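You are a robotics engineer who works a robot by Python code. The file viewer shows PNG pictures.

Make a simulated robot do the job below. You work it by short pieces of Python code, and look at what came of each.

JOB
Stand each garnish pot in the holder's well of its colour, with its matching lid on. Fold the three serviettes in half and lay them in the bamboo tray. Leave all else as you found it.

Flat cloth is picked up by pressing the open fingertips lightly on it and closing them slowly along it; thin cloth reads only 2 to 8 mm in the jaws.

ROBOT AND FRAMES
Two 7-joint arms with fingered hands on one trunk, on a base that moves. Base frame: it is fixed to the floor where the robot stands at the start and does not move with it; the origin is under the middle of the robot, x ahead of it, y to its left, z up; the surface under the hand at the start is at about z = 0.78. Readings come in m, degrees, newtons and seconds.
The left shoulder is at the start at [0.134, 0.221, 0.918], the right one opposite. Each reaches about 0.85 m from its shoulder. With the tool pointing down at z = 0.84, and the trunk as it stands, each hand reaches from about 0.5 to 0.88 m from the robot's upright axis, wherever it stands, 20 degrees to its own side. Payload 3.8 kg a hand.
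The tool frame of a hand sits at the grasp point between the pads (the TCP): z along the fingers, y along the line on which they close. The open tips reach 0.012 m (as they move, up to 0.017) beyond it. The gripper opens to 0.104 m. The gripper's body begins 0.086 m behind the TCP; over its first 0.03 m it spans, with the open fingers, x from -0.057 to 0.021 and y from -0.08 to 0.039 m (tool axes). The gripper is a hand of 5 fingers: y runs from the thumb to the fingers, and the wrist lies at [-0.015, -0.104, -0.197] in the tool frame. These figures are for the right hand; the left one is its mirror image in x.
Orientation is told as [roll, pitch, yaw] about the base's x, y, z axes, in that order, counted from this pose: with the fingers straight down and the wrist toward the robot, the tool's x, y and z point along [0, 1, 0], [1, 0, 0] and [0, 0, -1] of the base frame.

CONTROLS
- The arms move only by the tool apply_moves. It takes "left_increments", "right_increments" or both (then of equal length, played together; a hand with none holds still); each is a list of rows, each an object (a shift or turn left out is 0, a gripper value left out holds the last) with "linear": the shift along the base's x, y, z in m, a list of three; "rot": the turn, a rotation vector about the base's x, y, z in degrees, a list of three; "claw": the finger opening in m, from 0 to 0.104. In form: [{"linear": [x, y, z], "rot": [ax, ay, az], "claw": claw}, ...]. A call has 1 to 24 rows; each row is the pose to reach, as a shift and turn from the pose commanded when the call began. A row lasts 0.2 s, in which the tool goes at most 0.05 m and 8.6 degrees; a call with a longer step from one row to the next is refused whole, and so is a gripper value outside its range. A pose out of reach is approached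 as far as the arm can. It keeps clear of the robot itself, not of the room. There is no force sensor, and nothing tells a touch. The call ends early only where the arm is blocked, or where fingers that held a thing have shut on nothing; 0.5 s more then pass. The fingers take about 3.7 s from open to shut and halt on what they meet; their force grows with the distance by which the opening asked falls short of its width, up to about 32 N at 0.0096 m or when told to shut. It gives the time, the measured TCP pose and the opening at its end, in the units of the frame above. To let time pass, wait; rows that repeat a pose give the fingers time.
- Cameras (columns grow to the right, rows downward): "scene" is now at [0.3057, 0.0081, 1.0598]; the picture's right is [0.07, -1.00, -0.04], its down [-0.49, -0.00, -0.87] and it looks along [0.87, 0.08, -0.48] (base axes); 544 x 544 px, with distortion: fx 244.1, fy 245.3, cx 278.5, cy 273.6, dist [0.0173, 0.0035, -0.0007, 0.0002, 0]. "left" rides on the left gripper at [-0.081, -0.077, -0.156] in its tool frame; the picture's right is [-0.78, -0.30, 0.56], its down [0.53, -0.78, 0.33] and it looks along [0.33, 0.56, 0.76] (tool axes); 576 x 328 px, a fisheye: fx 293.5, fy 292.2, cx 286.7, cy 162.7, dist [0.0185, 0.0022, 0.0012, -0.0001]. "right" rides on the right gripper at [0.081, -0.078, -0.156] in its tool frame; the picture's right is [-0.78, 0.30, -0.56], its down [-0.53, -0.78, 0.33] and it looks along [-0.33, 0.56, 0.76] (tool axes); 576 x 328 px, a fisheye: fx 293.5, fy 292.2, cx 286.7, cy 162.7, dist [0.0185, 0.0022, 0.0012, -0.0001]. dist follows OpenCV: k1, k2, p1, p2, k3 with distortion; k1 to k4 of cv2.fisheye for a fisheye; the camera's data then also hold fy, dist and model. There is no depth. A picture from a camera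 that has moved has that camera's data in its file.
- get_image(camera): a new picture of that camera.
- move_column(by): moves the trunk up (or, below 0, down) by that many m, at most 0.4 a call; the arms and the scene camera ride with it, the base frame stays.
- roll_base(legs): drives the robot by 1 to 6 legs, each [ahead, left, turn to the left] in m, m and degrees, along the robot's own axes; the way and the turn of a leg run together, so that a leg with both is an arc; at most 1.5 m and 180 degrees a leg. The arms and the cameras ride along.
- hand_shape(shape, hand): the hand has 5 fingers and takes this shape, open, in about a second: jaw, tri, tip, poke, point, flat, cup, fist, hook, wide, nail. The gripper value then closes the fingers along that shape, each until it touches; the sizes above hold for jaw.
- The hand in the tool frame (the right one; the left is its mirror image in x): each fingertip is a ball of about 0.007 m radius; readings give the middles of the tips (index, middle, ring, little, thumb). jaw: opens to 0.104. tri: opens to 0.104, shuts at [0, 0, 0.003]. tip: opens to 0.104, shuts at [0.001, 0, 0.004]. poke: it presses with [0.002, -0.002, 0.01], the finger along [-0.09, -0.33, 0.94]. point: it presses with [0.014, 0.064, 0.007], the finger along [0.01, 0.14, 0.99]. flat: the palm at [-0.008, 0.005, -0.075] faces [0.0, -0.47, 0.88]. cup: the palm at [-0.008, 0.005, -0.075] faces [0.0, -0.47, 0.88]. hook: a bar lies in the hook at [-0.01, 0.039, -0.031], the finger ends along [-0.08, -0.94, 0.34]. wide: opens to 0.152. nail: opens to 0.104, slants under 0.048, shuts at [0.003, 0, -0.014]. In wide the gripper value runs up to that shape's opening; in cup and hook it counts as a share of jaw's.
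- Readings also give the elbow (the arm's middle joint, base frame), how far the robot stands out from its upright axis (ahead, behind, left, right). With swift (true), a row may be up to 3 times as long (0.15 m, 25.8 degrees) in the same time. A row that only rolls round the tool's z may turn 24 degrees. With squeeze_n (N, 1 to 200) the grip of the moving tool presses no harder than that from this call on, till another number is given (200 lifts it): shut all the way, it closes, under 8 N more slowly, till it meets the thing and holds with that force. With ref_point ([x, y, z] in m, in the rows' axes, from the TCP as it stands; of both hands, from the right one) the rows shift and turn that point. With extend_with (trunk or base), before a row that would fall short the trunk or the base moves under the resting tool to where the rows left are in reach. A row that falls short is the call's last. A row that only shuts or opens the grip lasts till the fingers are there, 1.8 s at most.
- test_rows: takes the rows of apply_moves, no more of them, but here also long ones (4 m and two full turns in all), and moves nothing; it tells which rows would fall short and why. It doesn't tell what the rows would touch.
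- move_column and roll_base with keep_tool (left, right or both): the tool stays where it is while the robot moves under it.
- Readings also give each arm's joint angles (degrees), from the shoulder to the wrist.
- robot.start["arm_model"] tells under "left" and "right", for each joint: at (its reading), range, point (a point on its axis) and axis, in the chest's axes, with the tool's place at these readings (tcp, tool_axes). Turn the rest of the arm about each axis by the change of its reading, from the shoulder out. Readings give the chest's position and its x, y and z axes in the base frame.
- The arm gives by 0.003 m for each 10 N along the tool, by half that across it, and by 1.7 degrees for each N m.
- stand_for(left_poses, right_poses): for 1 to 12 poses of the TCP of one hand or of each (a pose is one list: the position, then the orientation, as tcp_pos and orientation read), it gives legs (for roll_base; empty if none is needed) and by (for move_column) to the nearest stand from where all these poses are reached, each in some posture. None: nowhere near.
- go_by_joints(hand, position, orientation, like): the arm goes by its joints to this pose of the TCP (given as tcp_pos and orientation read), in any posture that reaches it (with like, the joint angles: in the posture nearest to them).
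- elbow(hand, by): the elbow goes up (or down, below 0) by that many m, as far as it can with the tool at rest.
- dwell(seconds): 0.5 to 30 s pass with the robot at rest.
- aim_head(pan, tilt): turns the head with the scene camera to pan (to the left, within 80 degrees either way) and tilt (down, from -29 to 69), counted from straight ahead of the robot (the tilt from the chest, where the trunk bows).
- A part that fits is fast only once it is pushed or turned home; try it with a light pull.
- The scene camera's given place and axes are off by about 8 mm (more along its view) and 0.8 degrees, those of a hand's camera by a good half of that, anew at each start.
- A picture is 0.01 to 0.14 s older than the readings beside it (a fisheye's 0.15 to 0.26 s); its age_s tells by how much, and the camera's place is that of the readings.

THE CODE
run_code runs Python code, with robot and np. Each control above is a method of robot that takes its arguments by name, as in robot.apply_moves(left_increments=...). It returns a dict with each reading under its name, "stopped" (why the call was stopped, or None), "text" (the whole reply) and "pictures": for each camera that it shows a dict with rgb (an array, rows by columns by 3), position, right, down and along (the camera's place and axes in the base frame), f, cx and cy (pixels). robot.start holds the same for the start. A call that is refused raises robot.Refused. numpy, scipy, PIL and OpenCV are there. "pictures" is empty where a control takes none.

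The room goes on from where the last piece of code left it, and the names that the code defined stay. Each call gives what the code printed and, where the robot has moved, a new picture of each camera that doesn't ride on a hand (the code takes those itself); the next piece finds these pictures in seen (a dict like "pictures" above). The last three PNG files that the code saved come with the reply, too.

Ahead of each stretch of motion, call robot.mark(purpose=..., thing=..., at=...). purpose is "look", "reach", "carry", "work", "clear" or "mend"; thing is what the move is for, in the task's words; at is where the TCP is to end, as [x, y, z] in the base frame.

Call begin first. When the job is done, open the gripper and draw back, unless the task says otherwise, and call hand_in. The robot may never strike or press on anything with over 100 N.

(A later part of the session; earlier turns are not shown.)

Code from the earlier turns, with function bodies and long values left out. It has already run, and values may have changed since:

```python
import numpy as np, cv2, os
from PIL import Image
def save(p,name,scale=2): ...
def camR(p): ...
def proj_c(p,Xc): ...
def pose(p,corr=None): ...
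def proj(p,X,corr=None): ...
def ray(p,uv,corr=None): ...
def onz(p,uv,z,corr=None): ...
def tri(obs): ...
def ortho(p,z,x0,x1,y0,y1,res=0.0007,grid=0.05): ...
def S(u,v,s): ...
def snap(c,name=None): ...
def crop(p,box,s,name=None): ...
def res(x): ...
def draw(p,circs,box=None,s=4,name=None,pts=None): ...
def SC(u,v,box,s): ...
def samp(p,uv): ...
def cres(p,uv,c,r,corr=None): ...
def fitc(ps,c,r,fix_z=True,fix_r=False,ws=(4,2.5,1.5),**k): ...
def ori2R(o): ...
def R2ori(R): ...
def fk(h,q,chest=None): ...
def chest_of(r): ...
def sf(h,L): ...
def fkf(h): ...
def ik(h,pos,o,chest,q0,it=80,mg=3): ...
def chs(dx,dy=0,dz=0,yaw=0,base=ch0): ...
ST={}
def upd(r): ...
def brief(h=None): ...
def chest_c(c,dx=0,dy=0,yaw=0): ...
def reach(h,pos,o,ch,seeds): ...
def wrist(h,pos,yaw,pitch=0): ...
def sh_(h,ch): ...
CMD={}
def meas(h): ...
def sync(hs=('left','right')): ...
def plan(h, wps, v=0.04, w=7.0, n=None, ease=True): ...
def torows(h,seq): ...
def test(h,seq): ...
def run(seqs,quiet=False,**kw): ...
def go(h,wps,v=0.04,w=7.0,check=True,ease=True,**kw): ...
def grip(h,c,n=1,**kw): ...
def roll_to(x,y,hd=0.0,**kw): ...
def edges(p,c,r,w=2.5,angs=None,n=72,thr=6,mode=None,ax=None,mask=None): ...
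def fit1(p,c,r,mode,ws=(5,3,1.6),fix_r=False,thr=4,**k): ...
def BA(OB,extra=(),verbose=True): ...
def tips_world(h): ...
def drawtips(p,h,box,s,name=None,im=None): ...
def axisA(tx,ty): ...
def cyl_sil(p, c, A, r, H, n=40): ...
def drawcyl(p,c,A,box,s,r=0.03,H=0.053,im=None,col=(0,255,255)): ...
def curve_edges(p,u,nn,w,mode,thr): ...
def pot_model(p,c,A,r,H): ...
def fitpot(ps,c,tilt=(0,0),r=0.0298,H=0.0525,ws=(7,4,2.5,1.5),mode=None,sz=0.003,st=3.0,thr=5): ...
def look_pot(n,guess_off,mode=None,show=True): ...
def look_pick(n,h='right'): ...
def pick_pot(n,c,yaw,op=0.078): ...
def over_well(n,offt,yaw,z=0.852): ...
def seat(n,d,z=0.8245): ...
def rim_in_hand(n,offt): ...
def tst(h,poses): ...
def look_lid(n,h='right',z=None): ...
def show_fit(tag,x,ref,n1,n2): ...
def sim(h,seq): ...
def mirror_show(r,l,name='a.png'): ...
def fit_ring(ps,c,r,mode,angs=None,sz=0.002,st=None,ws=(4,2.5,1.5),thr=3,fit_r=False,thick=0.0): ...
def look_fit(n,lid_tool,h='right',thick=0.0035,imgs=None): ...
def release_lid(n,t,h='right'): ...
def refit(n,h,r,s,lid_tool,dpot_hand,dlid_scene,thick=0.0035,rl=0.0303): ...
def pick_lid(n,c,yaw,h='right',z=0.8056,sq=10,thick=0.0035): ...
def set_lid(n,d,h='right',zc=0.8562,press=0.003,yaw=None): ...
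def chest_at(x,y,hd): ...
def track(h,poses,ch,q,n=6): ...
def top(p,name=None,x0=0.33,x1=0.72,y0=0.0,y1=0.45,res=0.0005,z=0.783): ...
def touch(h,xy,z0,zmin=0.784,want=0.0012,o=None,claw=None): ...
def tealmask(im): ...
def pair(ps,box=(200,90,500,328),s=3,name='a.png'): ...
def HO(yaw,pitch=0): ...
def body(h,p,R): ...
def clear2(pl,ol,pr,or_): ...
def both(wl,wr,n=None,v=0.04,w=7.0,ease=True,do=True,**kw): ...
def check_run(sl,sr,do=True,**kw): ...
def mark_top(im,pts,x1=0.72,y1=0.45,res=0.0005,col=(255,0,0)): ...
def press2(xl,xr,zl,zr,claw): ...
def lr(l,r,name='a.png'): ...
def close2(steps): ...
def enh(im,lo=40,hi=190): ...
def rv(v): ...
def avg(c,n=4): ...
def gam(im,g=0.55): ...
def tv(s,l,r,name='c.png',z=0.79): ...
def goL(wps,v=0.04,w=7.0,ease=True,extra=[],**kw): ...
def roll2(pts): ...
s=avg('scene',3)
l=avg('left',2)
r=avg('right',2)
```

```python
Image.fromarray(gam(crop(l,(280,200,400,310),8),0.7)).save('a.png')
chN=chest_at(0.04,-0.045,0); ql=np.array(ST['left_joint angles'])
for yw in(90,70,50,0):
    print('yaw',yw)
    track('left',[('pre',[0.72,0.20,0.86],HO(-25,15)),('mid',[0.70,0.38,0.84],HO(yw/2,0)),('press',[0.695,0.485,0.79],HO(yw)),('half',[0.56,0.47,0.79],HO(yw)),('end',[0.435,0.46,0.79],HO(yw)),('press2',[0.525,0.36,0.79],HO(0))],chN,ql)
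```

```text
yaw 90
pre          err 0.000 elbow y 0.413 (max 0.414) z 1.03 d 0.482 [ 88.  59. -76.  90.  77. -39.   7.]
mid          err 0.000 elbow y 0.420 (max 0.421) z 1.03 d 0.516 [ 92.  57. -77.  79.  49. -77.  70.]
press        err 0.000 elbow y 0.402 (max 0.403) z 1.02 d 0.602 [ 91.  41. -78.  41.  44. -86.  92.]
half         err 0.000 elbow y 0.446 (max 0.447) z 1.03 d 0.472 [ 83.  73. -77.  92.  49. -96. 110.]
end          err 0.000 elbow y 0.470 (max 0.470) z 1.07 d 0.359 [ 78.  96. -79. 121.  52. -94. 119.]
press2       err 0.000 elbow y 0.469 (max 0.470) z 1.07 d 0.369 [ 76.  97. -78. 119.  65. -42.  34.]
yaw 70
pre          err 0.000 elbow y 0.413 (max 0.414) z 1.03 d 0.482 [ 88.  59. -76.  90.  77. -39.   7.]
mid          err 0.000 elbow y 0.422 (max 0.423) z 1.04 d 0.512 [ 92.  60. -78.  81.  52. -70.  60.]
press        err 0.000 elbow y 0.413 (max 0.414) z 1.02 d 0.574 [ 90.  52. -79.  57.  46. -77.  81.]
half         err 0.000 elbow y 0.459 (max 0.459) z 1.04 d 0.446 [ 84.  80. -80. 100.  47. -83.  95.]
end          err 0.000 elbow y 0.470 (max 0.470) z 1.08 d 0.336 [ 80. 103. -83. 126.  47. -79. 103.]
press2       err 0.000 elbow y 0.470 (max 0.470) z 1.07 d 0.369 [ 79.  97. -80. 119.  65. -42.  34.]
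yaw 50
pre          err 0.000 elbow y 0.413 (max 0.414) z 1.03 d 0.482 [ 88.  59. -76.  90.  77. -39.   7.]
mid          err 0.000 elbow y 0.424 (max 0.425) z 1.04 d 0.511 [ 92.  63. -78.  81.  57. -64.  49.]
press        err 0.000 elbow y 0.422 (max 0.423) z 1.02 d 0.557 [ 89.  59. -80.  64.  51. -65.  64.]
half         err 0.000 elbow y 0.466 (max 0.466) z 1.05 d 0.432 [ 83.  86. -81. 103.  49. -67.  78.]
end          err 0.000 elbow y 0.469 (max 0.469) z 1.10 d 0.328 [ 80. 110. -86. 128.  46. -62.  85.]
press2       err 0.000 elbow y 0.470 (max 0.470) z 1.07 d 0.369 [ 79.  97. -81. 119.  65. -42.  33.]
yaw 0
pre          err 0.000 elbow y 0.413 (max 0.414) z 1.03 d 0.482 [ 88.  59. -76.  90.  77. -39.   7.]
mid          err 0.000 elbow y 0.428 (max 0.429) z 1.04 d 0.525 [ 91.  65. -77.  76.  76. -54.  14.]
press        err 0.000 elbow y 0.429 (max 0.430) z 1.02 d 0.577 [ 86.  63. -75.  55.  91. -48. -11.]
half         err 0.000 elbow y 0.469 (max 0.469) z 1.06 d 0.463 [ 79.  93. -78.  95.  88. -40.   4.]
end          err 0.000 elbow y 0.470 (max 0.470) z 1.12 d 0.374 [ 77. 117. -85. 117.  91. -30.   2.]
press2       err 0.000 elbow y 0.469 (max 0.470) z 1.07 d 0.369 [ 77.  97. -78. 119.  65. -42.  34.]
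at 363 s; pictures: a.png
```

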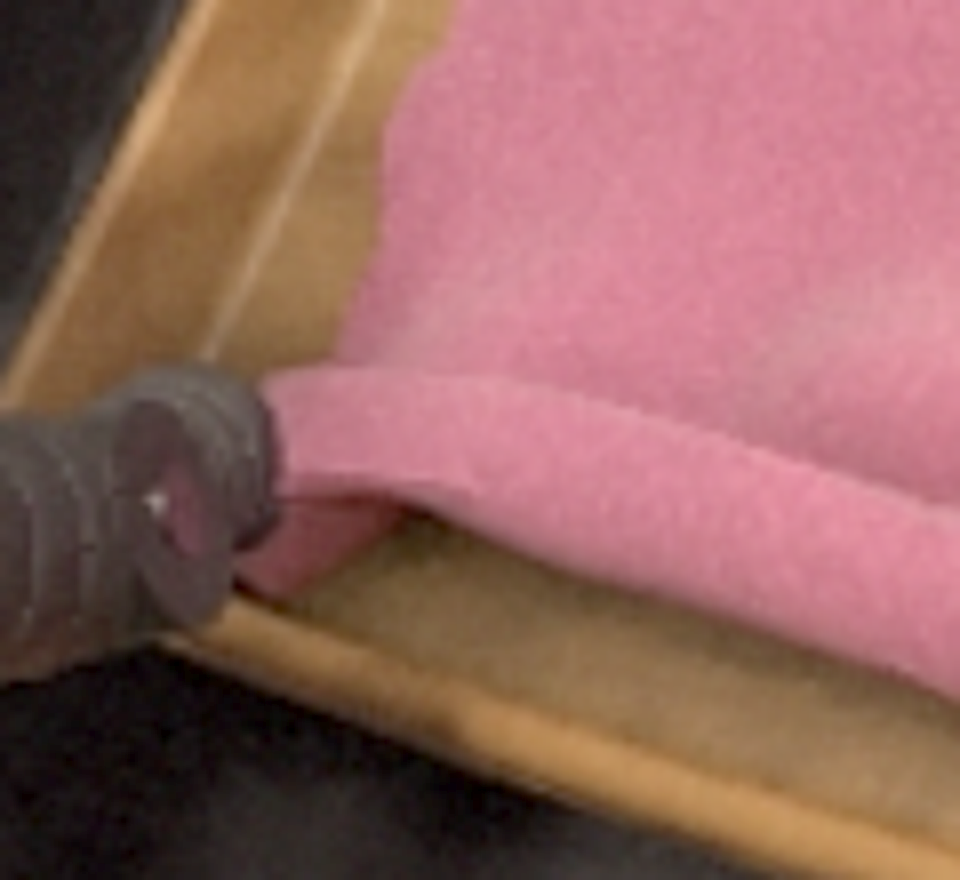

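```python
robot.mark(purpose='reach',thing='yellow serviette',at=[0.695,0.485,0.787])
both([([0.885,0.295,0.87],HO(-30,15),0.075)],[([0.66,0.08,0.922],HO(48,8),0.04),([0.62,0.0,0.932],HO(45,5),0.045)],v=0.035)
s=avg('scene',8); l=avg('left',6)
Image.fromarray(gam(crop(s,(260,210,390,330),8),0.75)).save('a.png'); Image.fromarray(gam(crop(l,(280,60,576,280),5),0.75)).save('b.png'); 
Image.fromarray(np.hstack([ortho(p,0.797+dz,0.64,1.03,0.04,0.36,0.00045) for p,dz in((s,0),(l,-0.003))])).save('c.png')
```

```text
rows 7 hand gap, shelf gap [0.096 0.064] elbow y 0.496 ['every row is in reach']
left [0.8835, 0.2948, 0.8709] [-0.1, -15.1, -29.8] w 0.075 err mm [-1.5 -0.2  0.9] q [88.3, 58.3, -73.6, 84.5, 88.0, -40.4, -7.8] elb [0.4491, 0.4947, 1.026] trunk -0.152 t 364.5
right [0.6185, 0.0, 0.9323] [0.2, -5.3, 45.1] w 0.0435 err mm [-1.5 -0.   0.3] q [112.5, 58.2, -87.3, 137.1, -105.5, 59.2, -139.2] elb [0.4542, -0.414, 1.0941] trunk -0.152 t 364.5
at 365 s; pictures: scene, a.png, b.png, c.png
```

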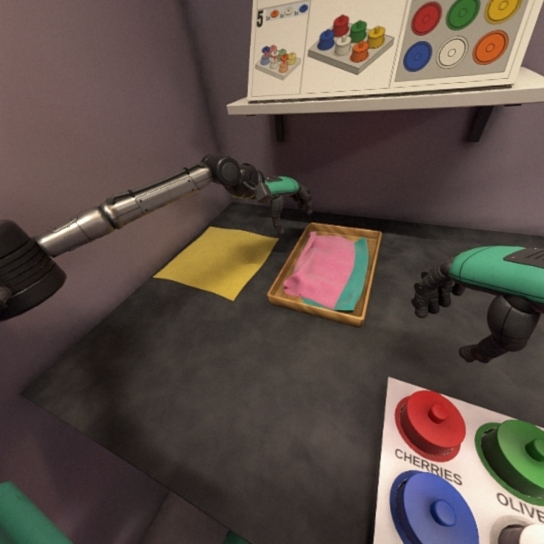

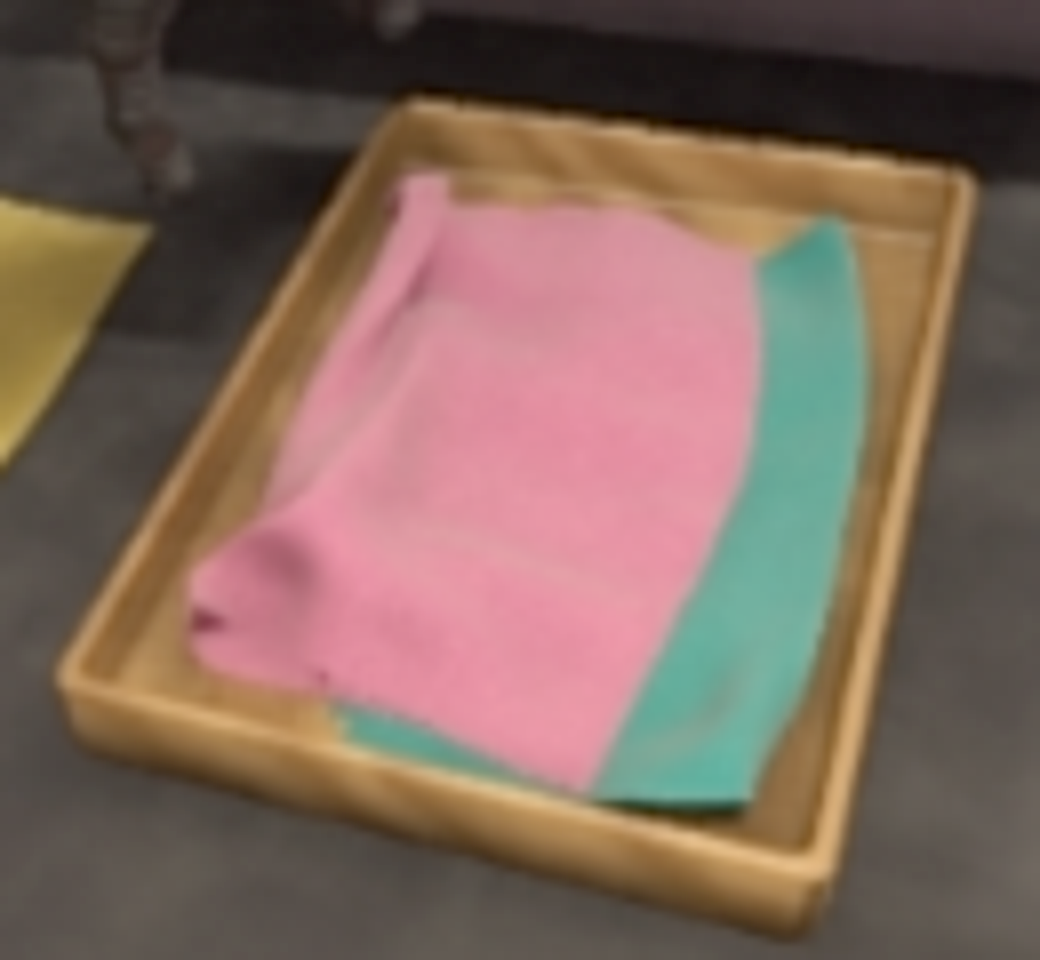

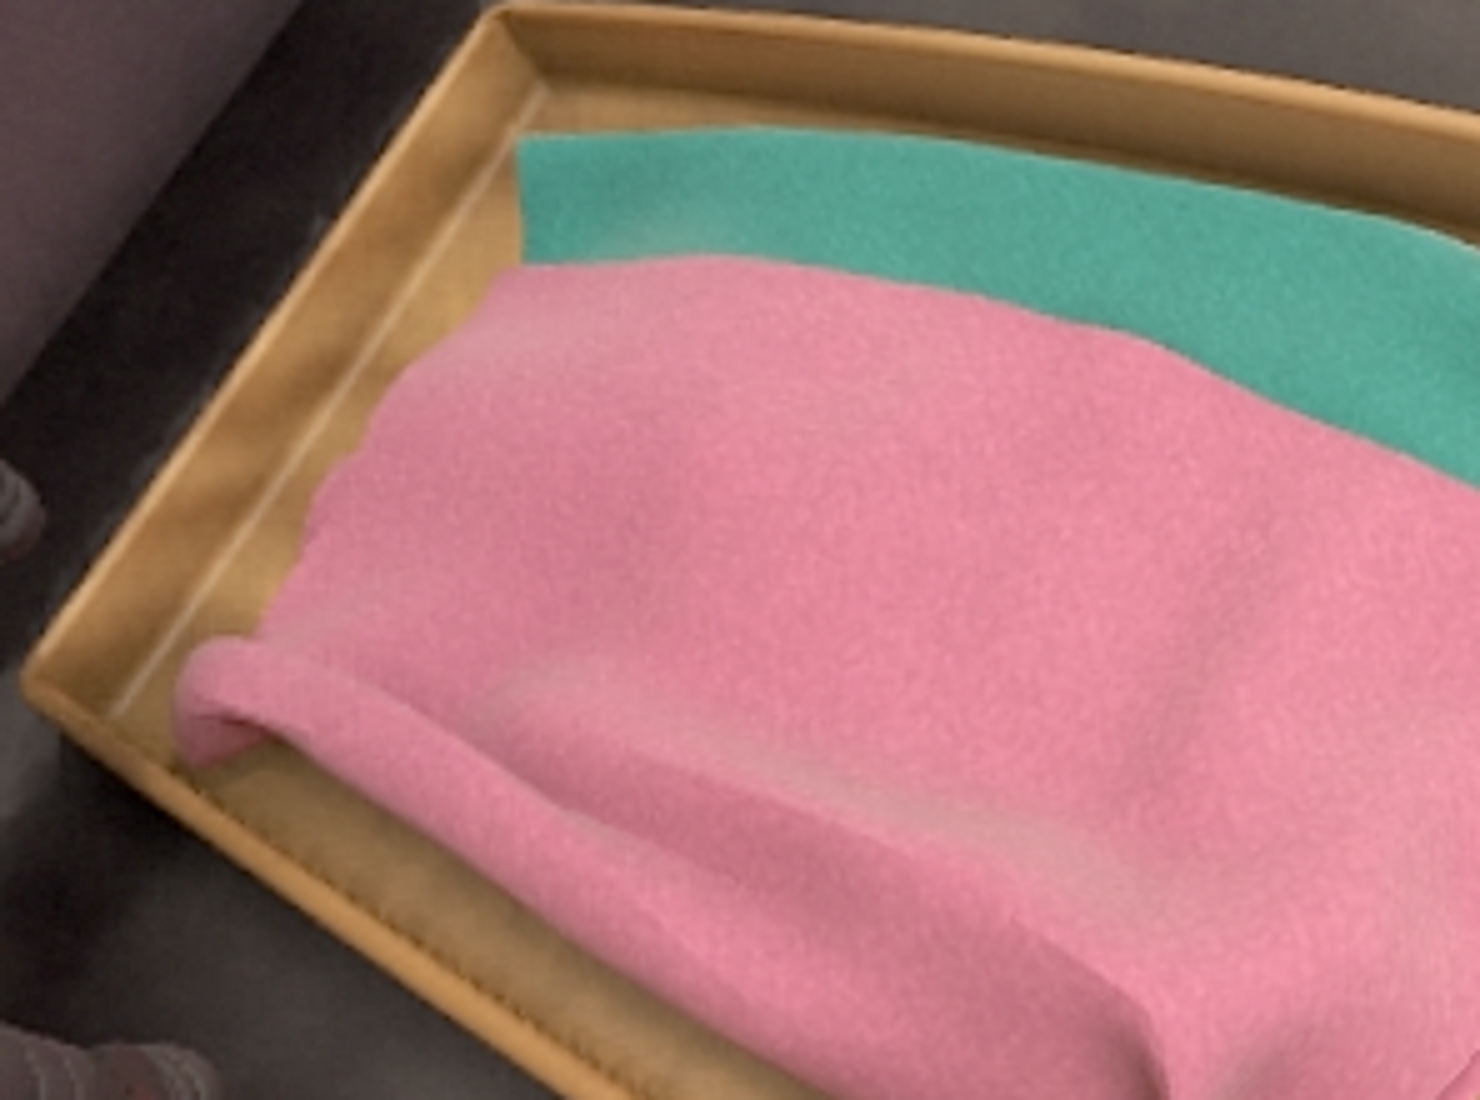

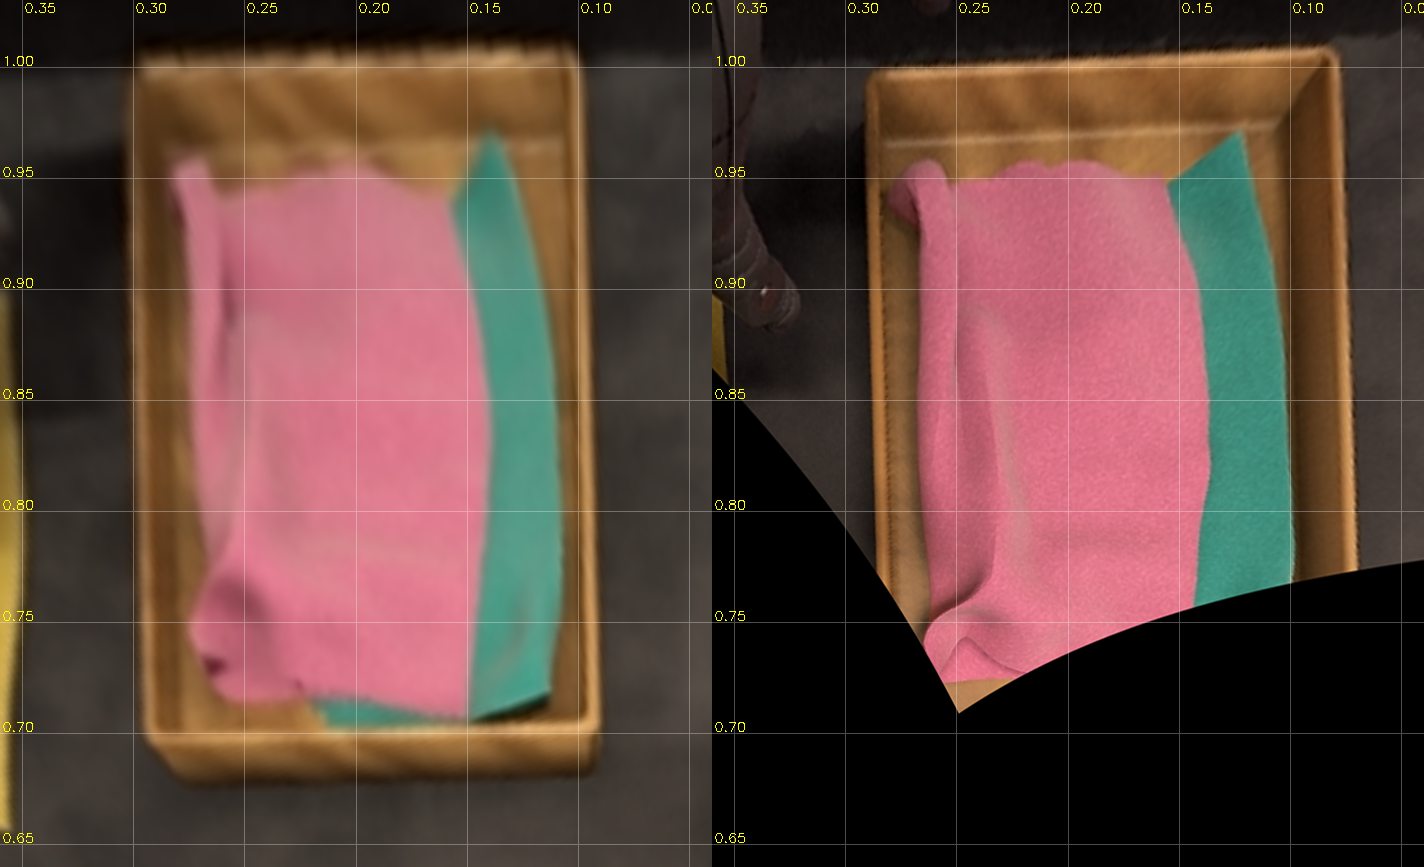

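```python
roll2([(0.12,0.041),(0.04,-0.043)])
s=avg('scene',3); Image.fromarray(ortho(s,0.783,0.33,1.03,0.0,0.68,0.0007)).save('a.png')
```

```text
left [0.7287, 0.2107, 0.8721] [0.0, -15.1, -29.9] w 0.0756 jaw q [88.3, 58.3, -73.6, 84.5, 88.0, -40.5, -8.0] elb [0.295, 0.4109, 1.0259]
right [0.4639, -0.0847, 0.9329] [-0.1, -5.1, 45.1] w 0.0435 jaw q [112.7, 58.0, -87.3, 136.9, -105.3, 59.6, -139.3] elb [0.3001, -0.497, 1.0951]
base [0.0432, -0.046, -0.1] chest [0.0828, -0.0448, 1.0745] pitch 13.8 trunk [-0.153, 0.304] out [0.75, 0.36, 0.52, 0.51] t 366.9 stopped None
at 367 s; pictures: scene, a.png
```

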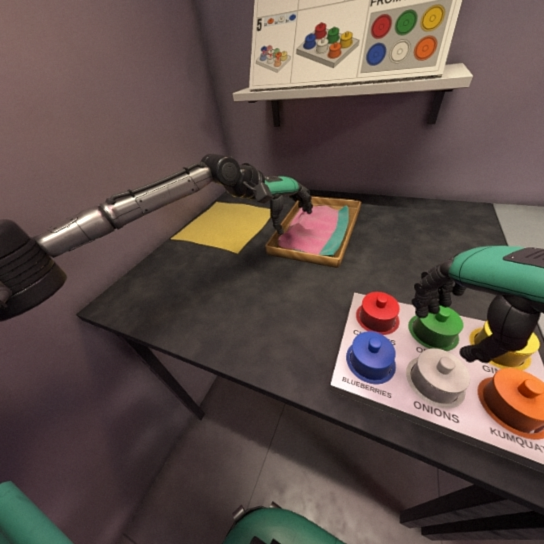

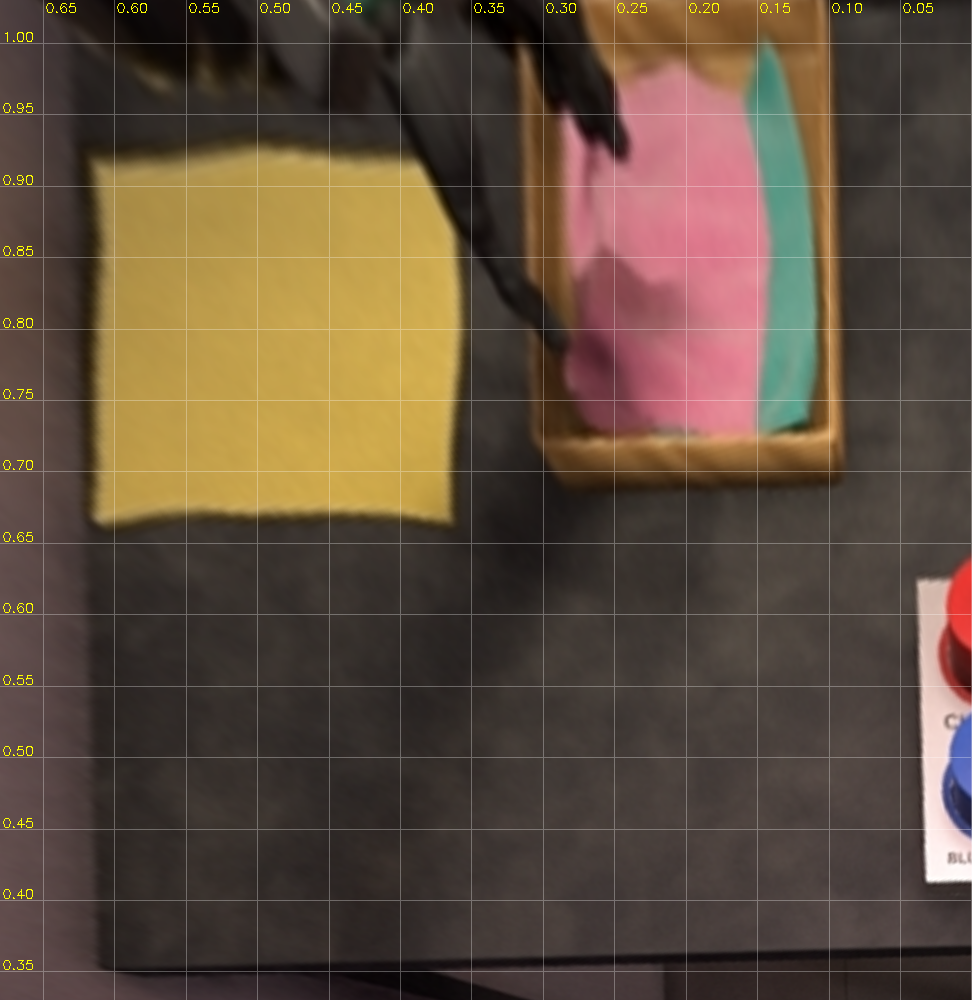

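```python
R=ori2R(HO(90,1.0))
goL([([0.71,0.37,0.85],HO(35,5),0.104),([0.703,0.483,0.81],HO(90,1.0),0.104,0.03)],w=8,extra=[(np.array([0.703,0.483,z]),R,0.104) for z in(0.799,0.792,0.7855)])
print(R2ori(R),ST['left_fingertips']); l0=snap('left'); save(l0,'a.png',2)
```

```text
rows 20 [0.231 0.126] elbow 0.425 every row is in reach
left [0.7037, 0.4844, 0.7884] [-0.4, -0.8, 89.9] w 0.1012 err mm [0.7 1.4 2.9] q [91.0, 38.9, -77.3, 38.0, 42.3, -84.7, 91.9] elb [0.3621, 0.3389, 1.0169] trunk -0.153 t 371.2
[ 0. -1. 90.] [[-0.0066, 0.0592, 0.0021], [0.012, 0.0595, 0.004], [0.0267, 0.0596, -0.0003], [0.043, 0.0562, -0.0185], [0.0003, -0.0592, 0.0017]]
at 371 s; pictures: scene, a.png
```

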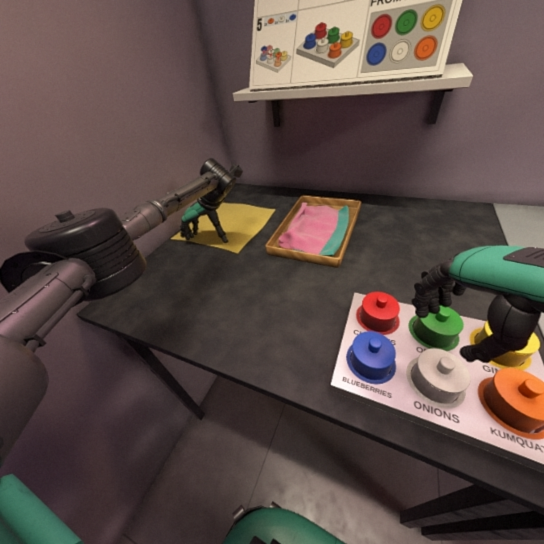

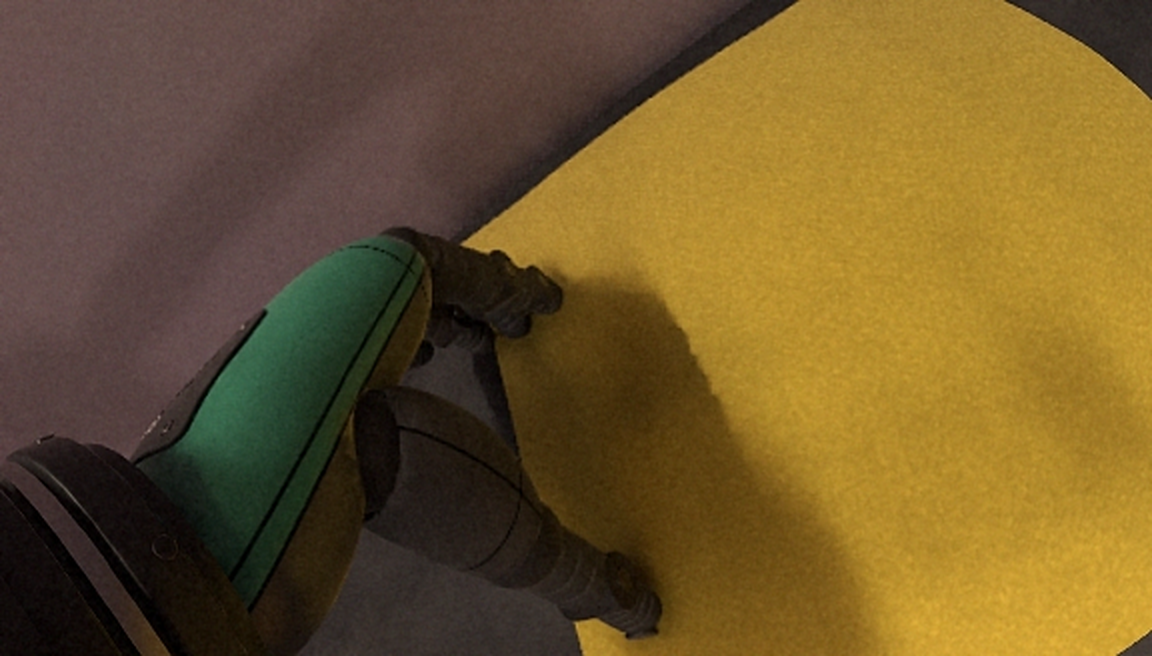

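```python
robot.mark(purpose='carry',thing='yellow serviette',at=[0.435,0.433,0.784])
run({'left':[(np.array([0.703-d,0.483-0.187*d,0.784]),ori2R(HO(90,0.9)),None) for d in(0.004,0.016,0.034,0.054,0.074,0.09)]})
l1=snap('left'); s=snap('scene')
pair([l0,l1],box=(100,0,576,328),s=2); Image.fromarray(ortho(s,0.783,0.33,0.95,0.0,0.68,0.0007)).save('b.png')
```

```text
left [0.6154, 0.4672, 0.7875] [-0.6, -1.2, 89.7] w 0.104 err mm [2.4 1.  3.5] q [84.2, 62.0, -76.5, 79.0, 45.1, -94.9, 106.3] elb [0.2759, 0.4221, 1.018] trunk -0.153 t 372.9
at 373 s; pictures: scene, a.png, b.png
```

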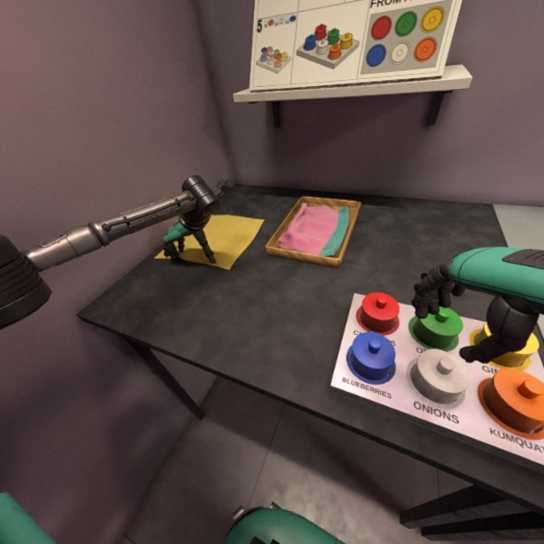

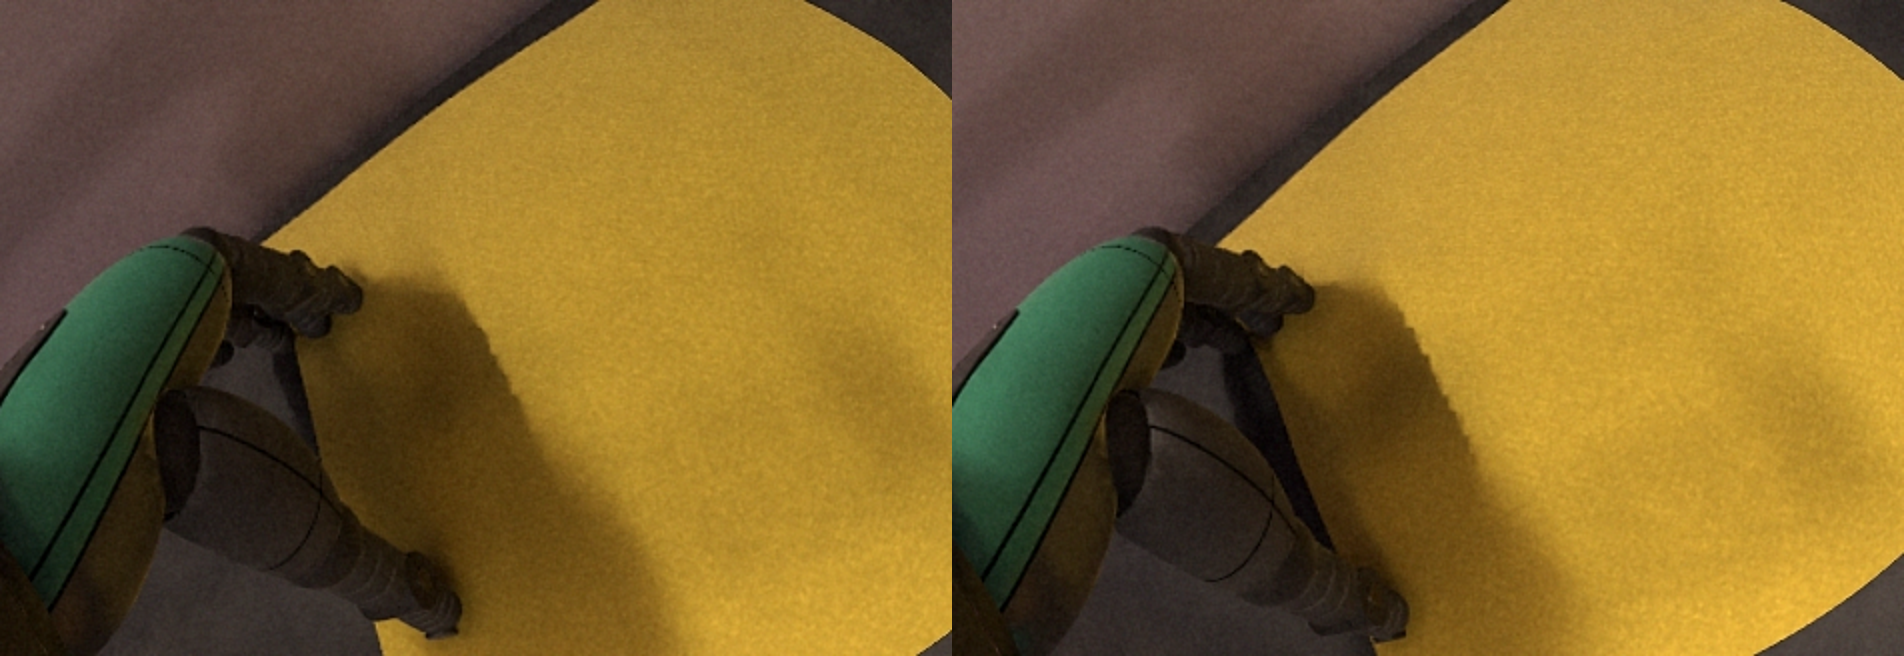

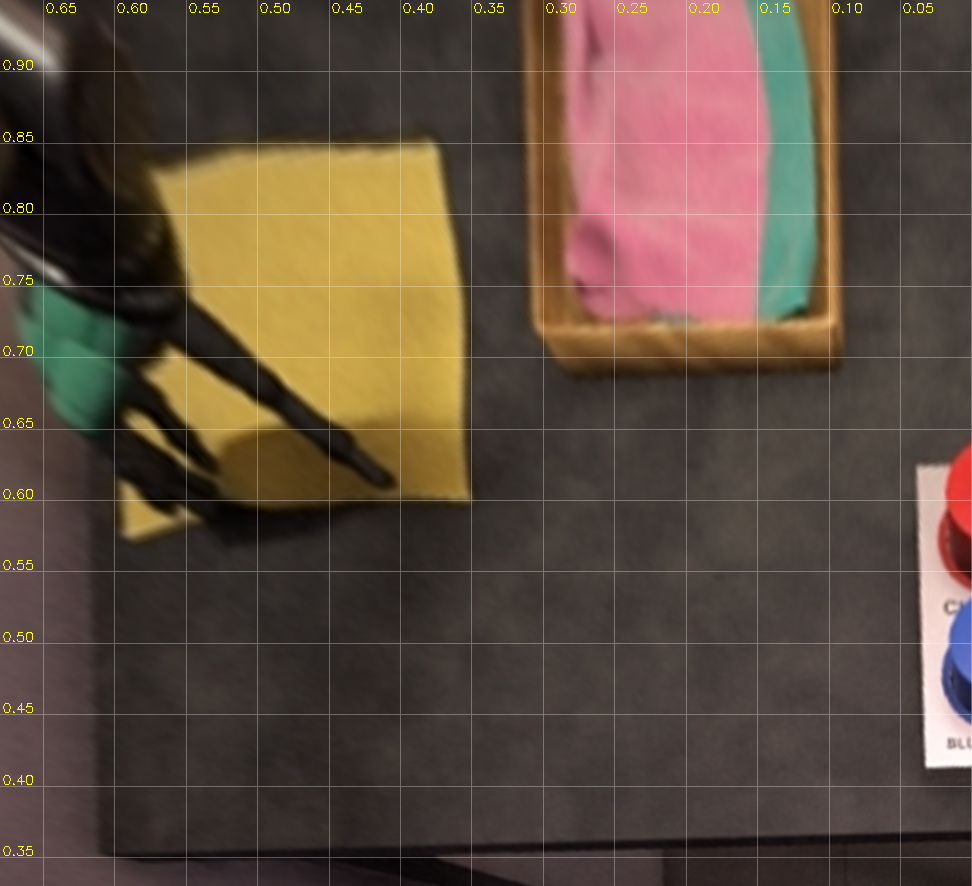

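```python
run({'left':[(np.array([0.613-d,0.466-0.187*d,0.7822]),ori2R(HO(yw,1.9)),None) for d,yw in((0.0,90),(0.008,89.5),(0.022,88.5),(0.04,87),(0.058,86),(0.07,85.5))]})
l2=snap('left'); s=snap('scene')
pair([l1,l2],box=(100,0,576,328),s=2); Image.fromarray(ortho(s,0.783,0.33,0.95,0.0,0.68,0.0007)).save('b.png')
```

```text
left [0.5473, 0.4523, 0.7878] [-0.9, -1.2, 86.1] w 0.0985 err mm [ 4.3 -0.6  5.6] q [79.2, 75.8, -75.5, 100.7, 46.6, -95.4, 111.7] elb [0.2139, 0.454, 1.0319] trunk -0.153 t 374.7
at 375 s; pictures: scene, a.png, b.png
```

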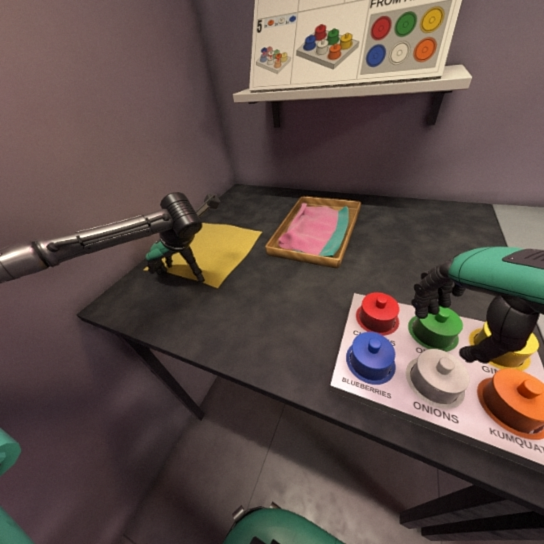

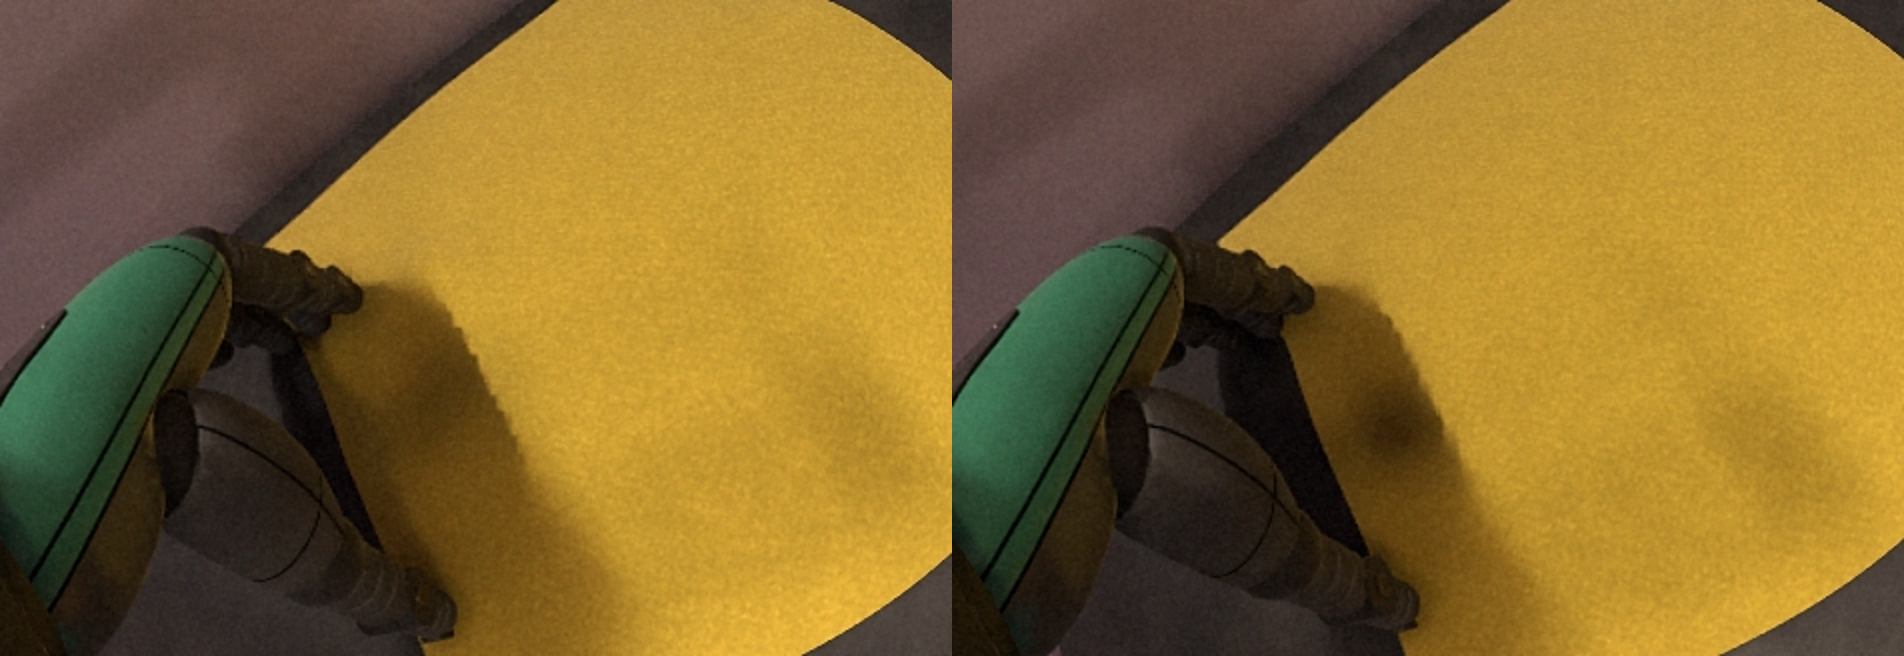

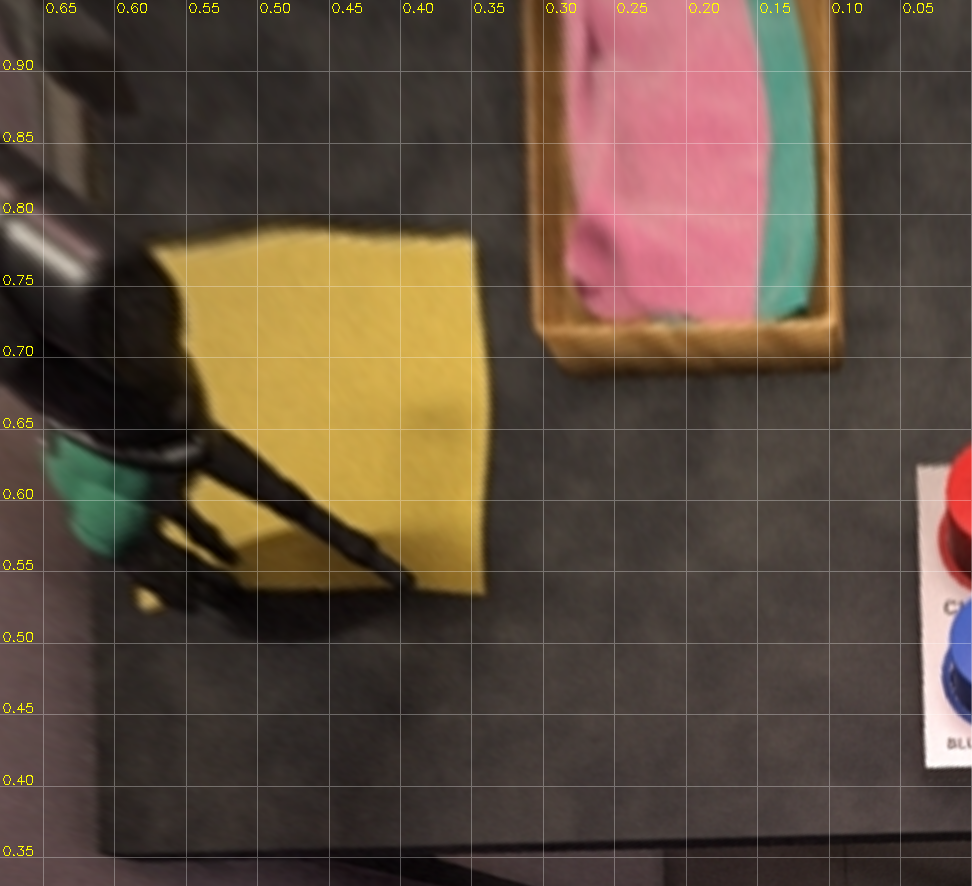

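```python
R=ori2R(HO(90,1.3))
seq=[(np.array(p),ori2R(o),None) for p,o in(([0.547,0.453,0.793],HO(86,1.5)),([0.556,0.456,0.802],HO(87,1.3)),([0.580,0.461,0.802],HO(90,1.3)),([0.586,0.462,0.793],HO(90,1.3)),([0.586,0.462,0.7828],HO(90,1.3)))]
seq+=[(np.array([0.586-d,0.462-0.33*d,0.7826]),R,None) for d in(0.003,0.014,0.03,0.048,0.066,0.084,0.102,0.118,0.128)]
t=robot.test_rows(left_increments=torows('left',seq))['text'].split('\n')[0]; print(t,max(x[1] for x in sim('left',seq))); assert 'every' in t
run({'left':seq})
l3=snap('left'); s=snap('scene')
pair([l2,l3],box=(100,0,576,328),s=2); Image.fromarray(ortho(s,0.783,0.33,0.95,0.0,0.68,0.0007)).save('b.png')
```

```text
every row is in reach 0.467
left [0.4621, 0.4206, 0.7875] [-0.7, -1.0, 90.1] w 0.099 err mm [4.1 0.8 4.9] q [75.9, 87.2, -76.1, 120.7, 50.0, -100.0, 124.7] elb [0.162, 0.468, 1.052] trunk -0.153 t 378.0
at 378 s; pictures: scene, a.png, b.png
```

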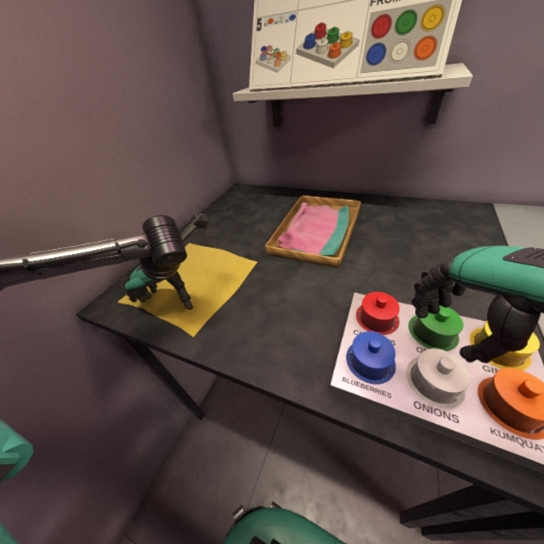

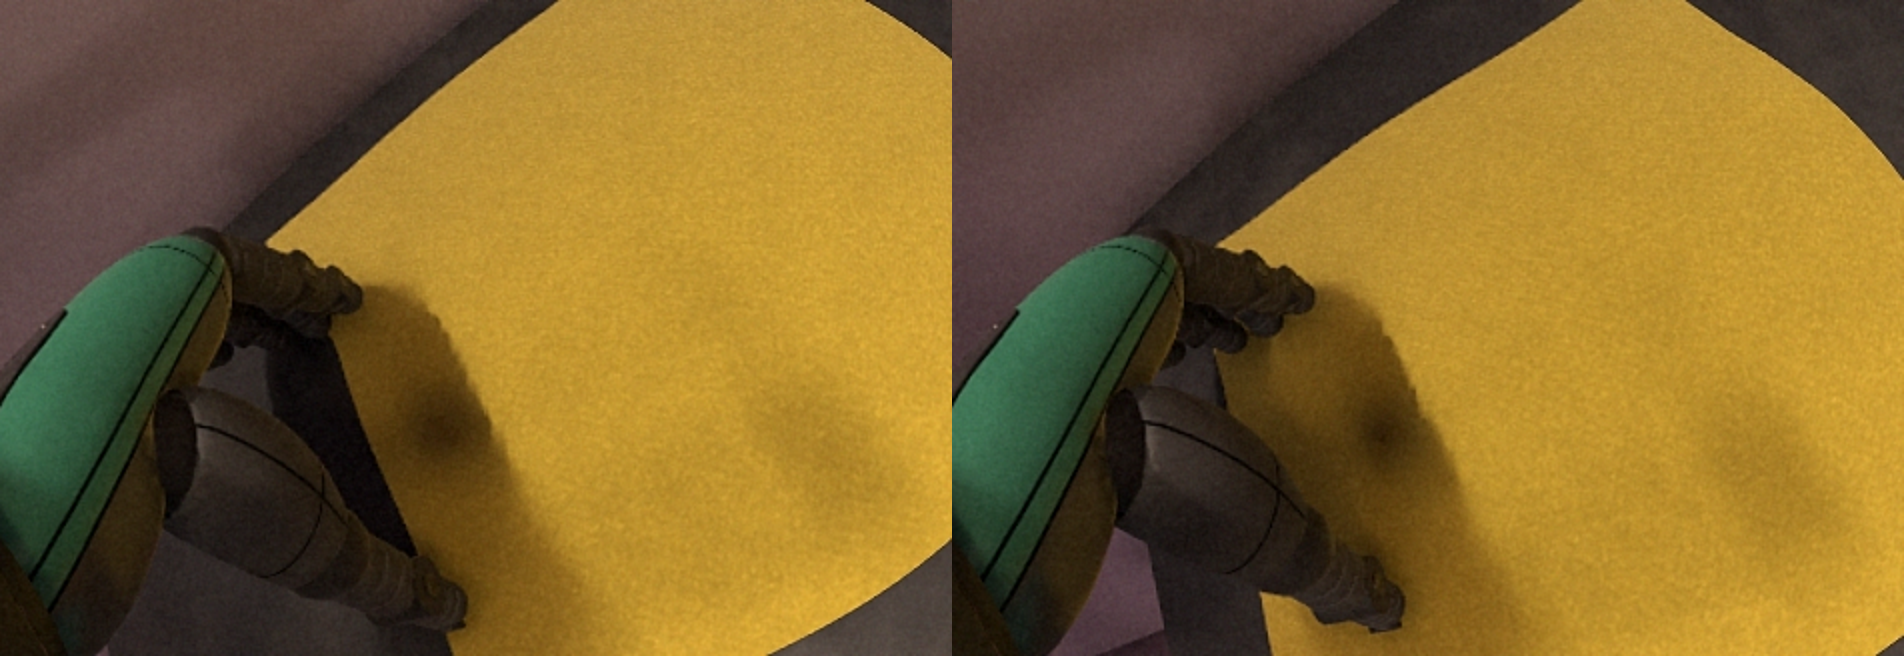

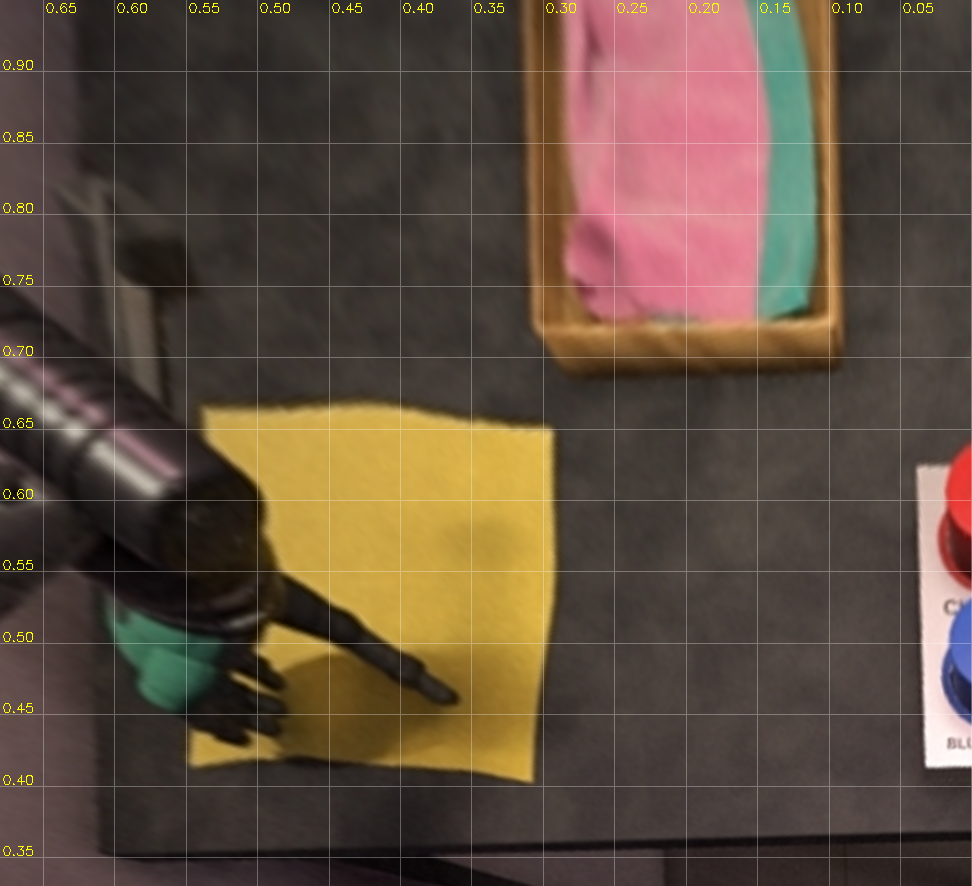

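```python
robot.mark(purpose='reach',thing='yellow serviette',at=[0.528,0.338,0.783])
R=ori2R(HO(-3,1.3))
goL([([0.461,0.42,0.802],HO(88,1.3),0.104,0.012),([0.495,0.38,0.825],HO(45,1.3),0.104),([0.528,0.339,0.805],HO(-3,1.3),0.104,0.03)],w=8,extra=[(np.array([0.528,0.338,z]),R,0.104) for z in(0.795,0.788,0.783)])
robot.mark(purpose='carry',thing='yellow serviette',at=[0.522,0.16,0.783])
goL([([0.522,0.16,0.7835],HO(0,1.3),None)],v=0.02)
s=snap('scene'); Image.fromarray(ortho(s,0.783,0.33,0.75,0.0,0.68,0.0006)).save('b.png')
```

```text
rows 20 [0.259 0.345] elbow 0.471 every row is in reach
left [0.5296, 0.3378, 0.7875] [0.0, -1.2, -3.0] w 0.0972 err mm [ 1.6 -0.2  4.5] q [75.2, 95.3, -77.6, 120.3, 62.6, -41.0, 34.9] elb [0.1251, 0.4709, 1.071] trunk -0.153 t 382.3
rows 10 [0.096 0.397] elbow 0.47 every row is in reach
left [0.5233, 0.1641, 0.7884] [0.1, -1.4, -0.5] w 0.0967 err mm [1.3 4.1 4.9] q [77.8, 72.4, -79.1, 132.7, 39.4, -67.7, 68.3] elb [0.2279, 0.4472, 1.0198] trunk -0.153 t 385.2
at 386 s; pictures: scene, b.png
```

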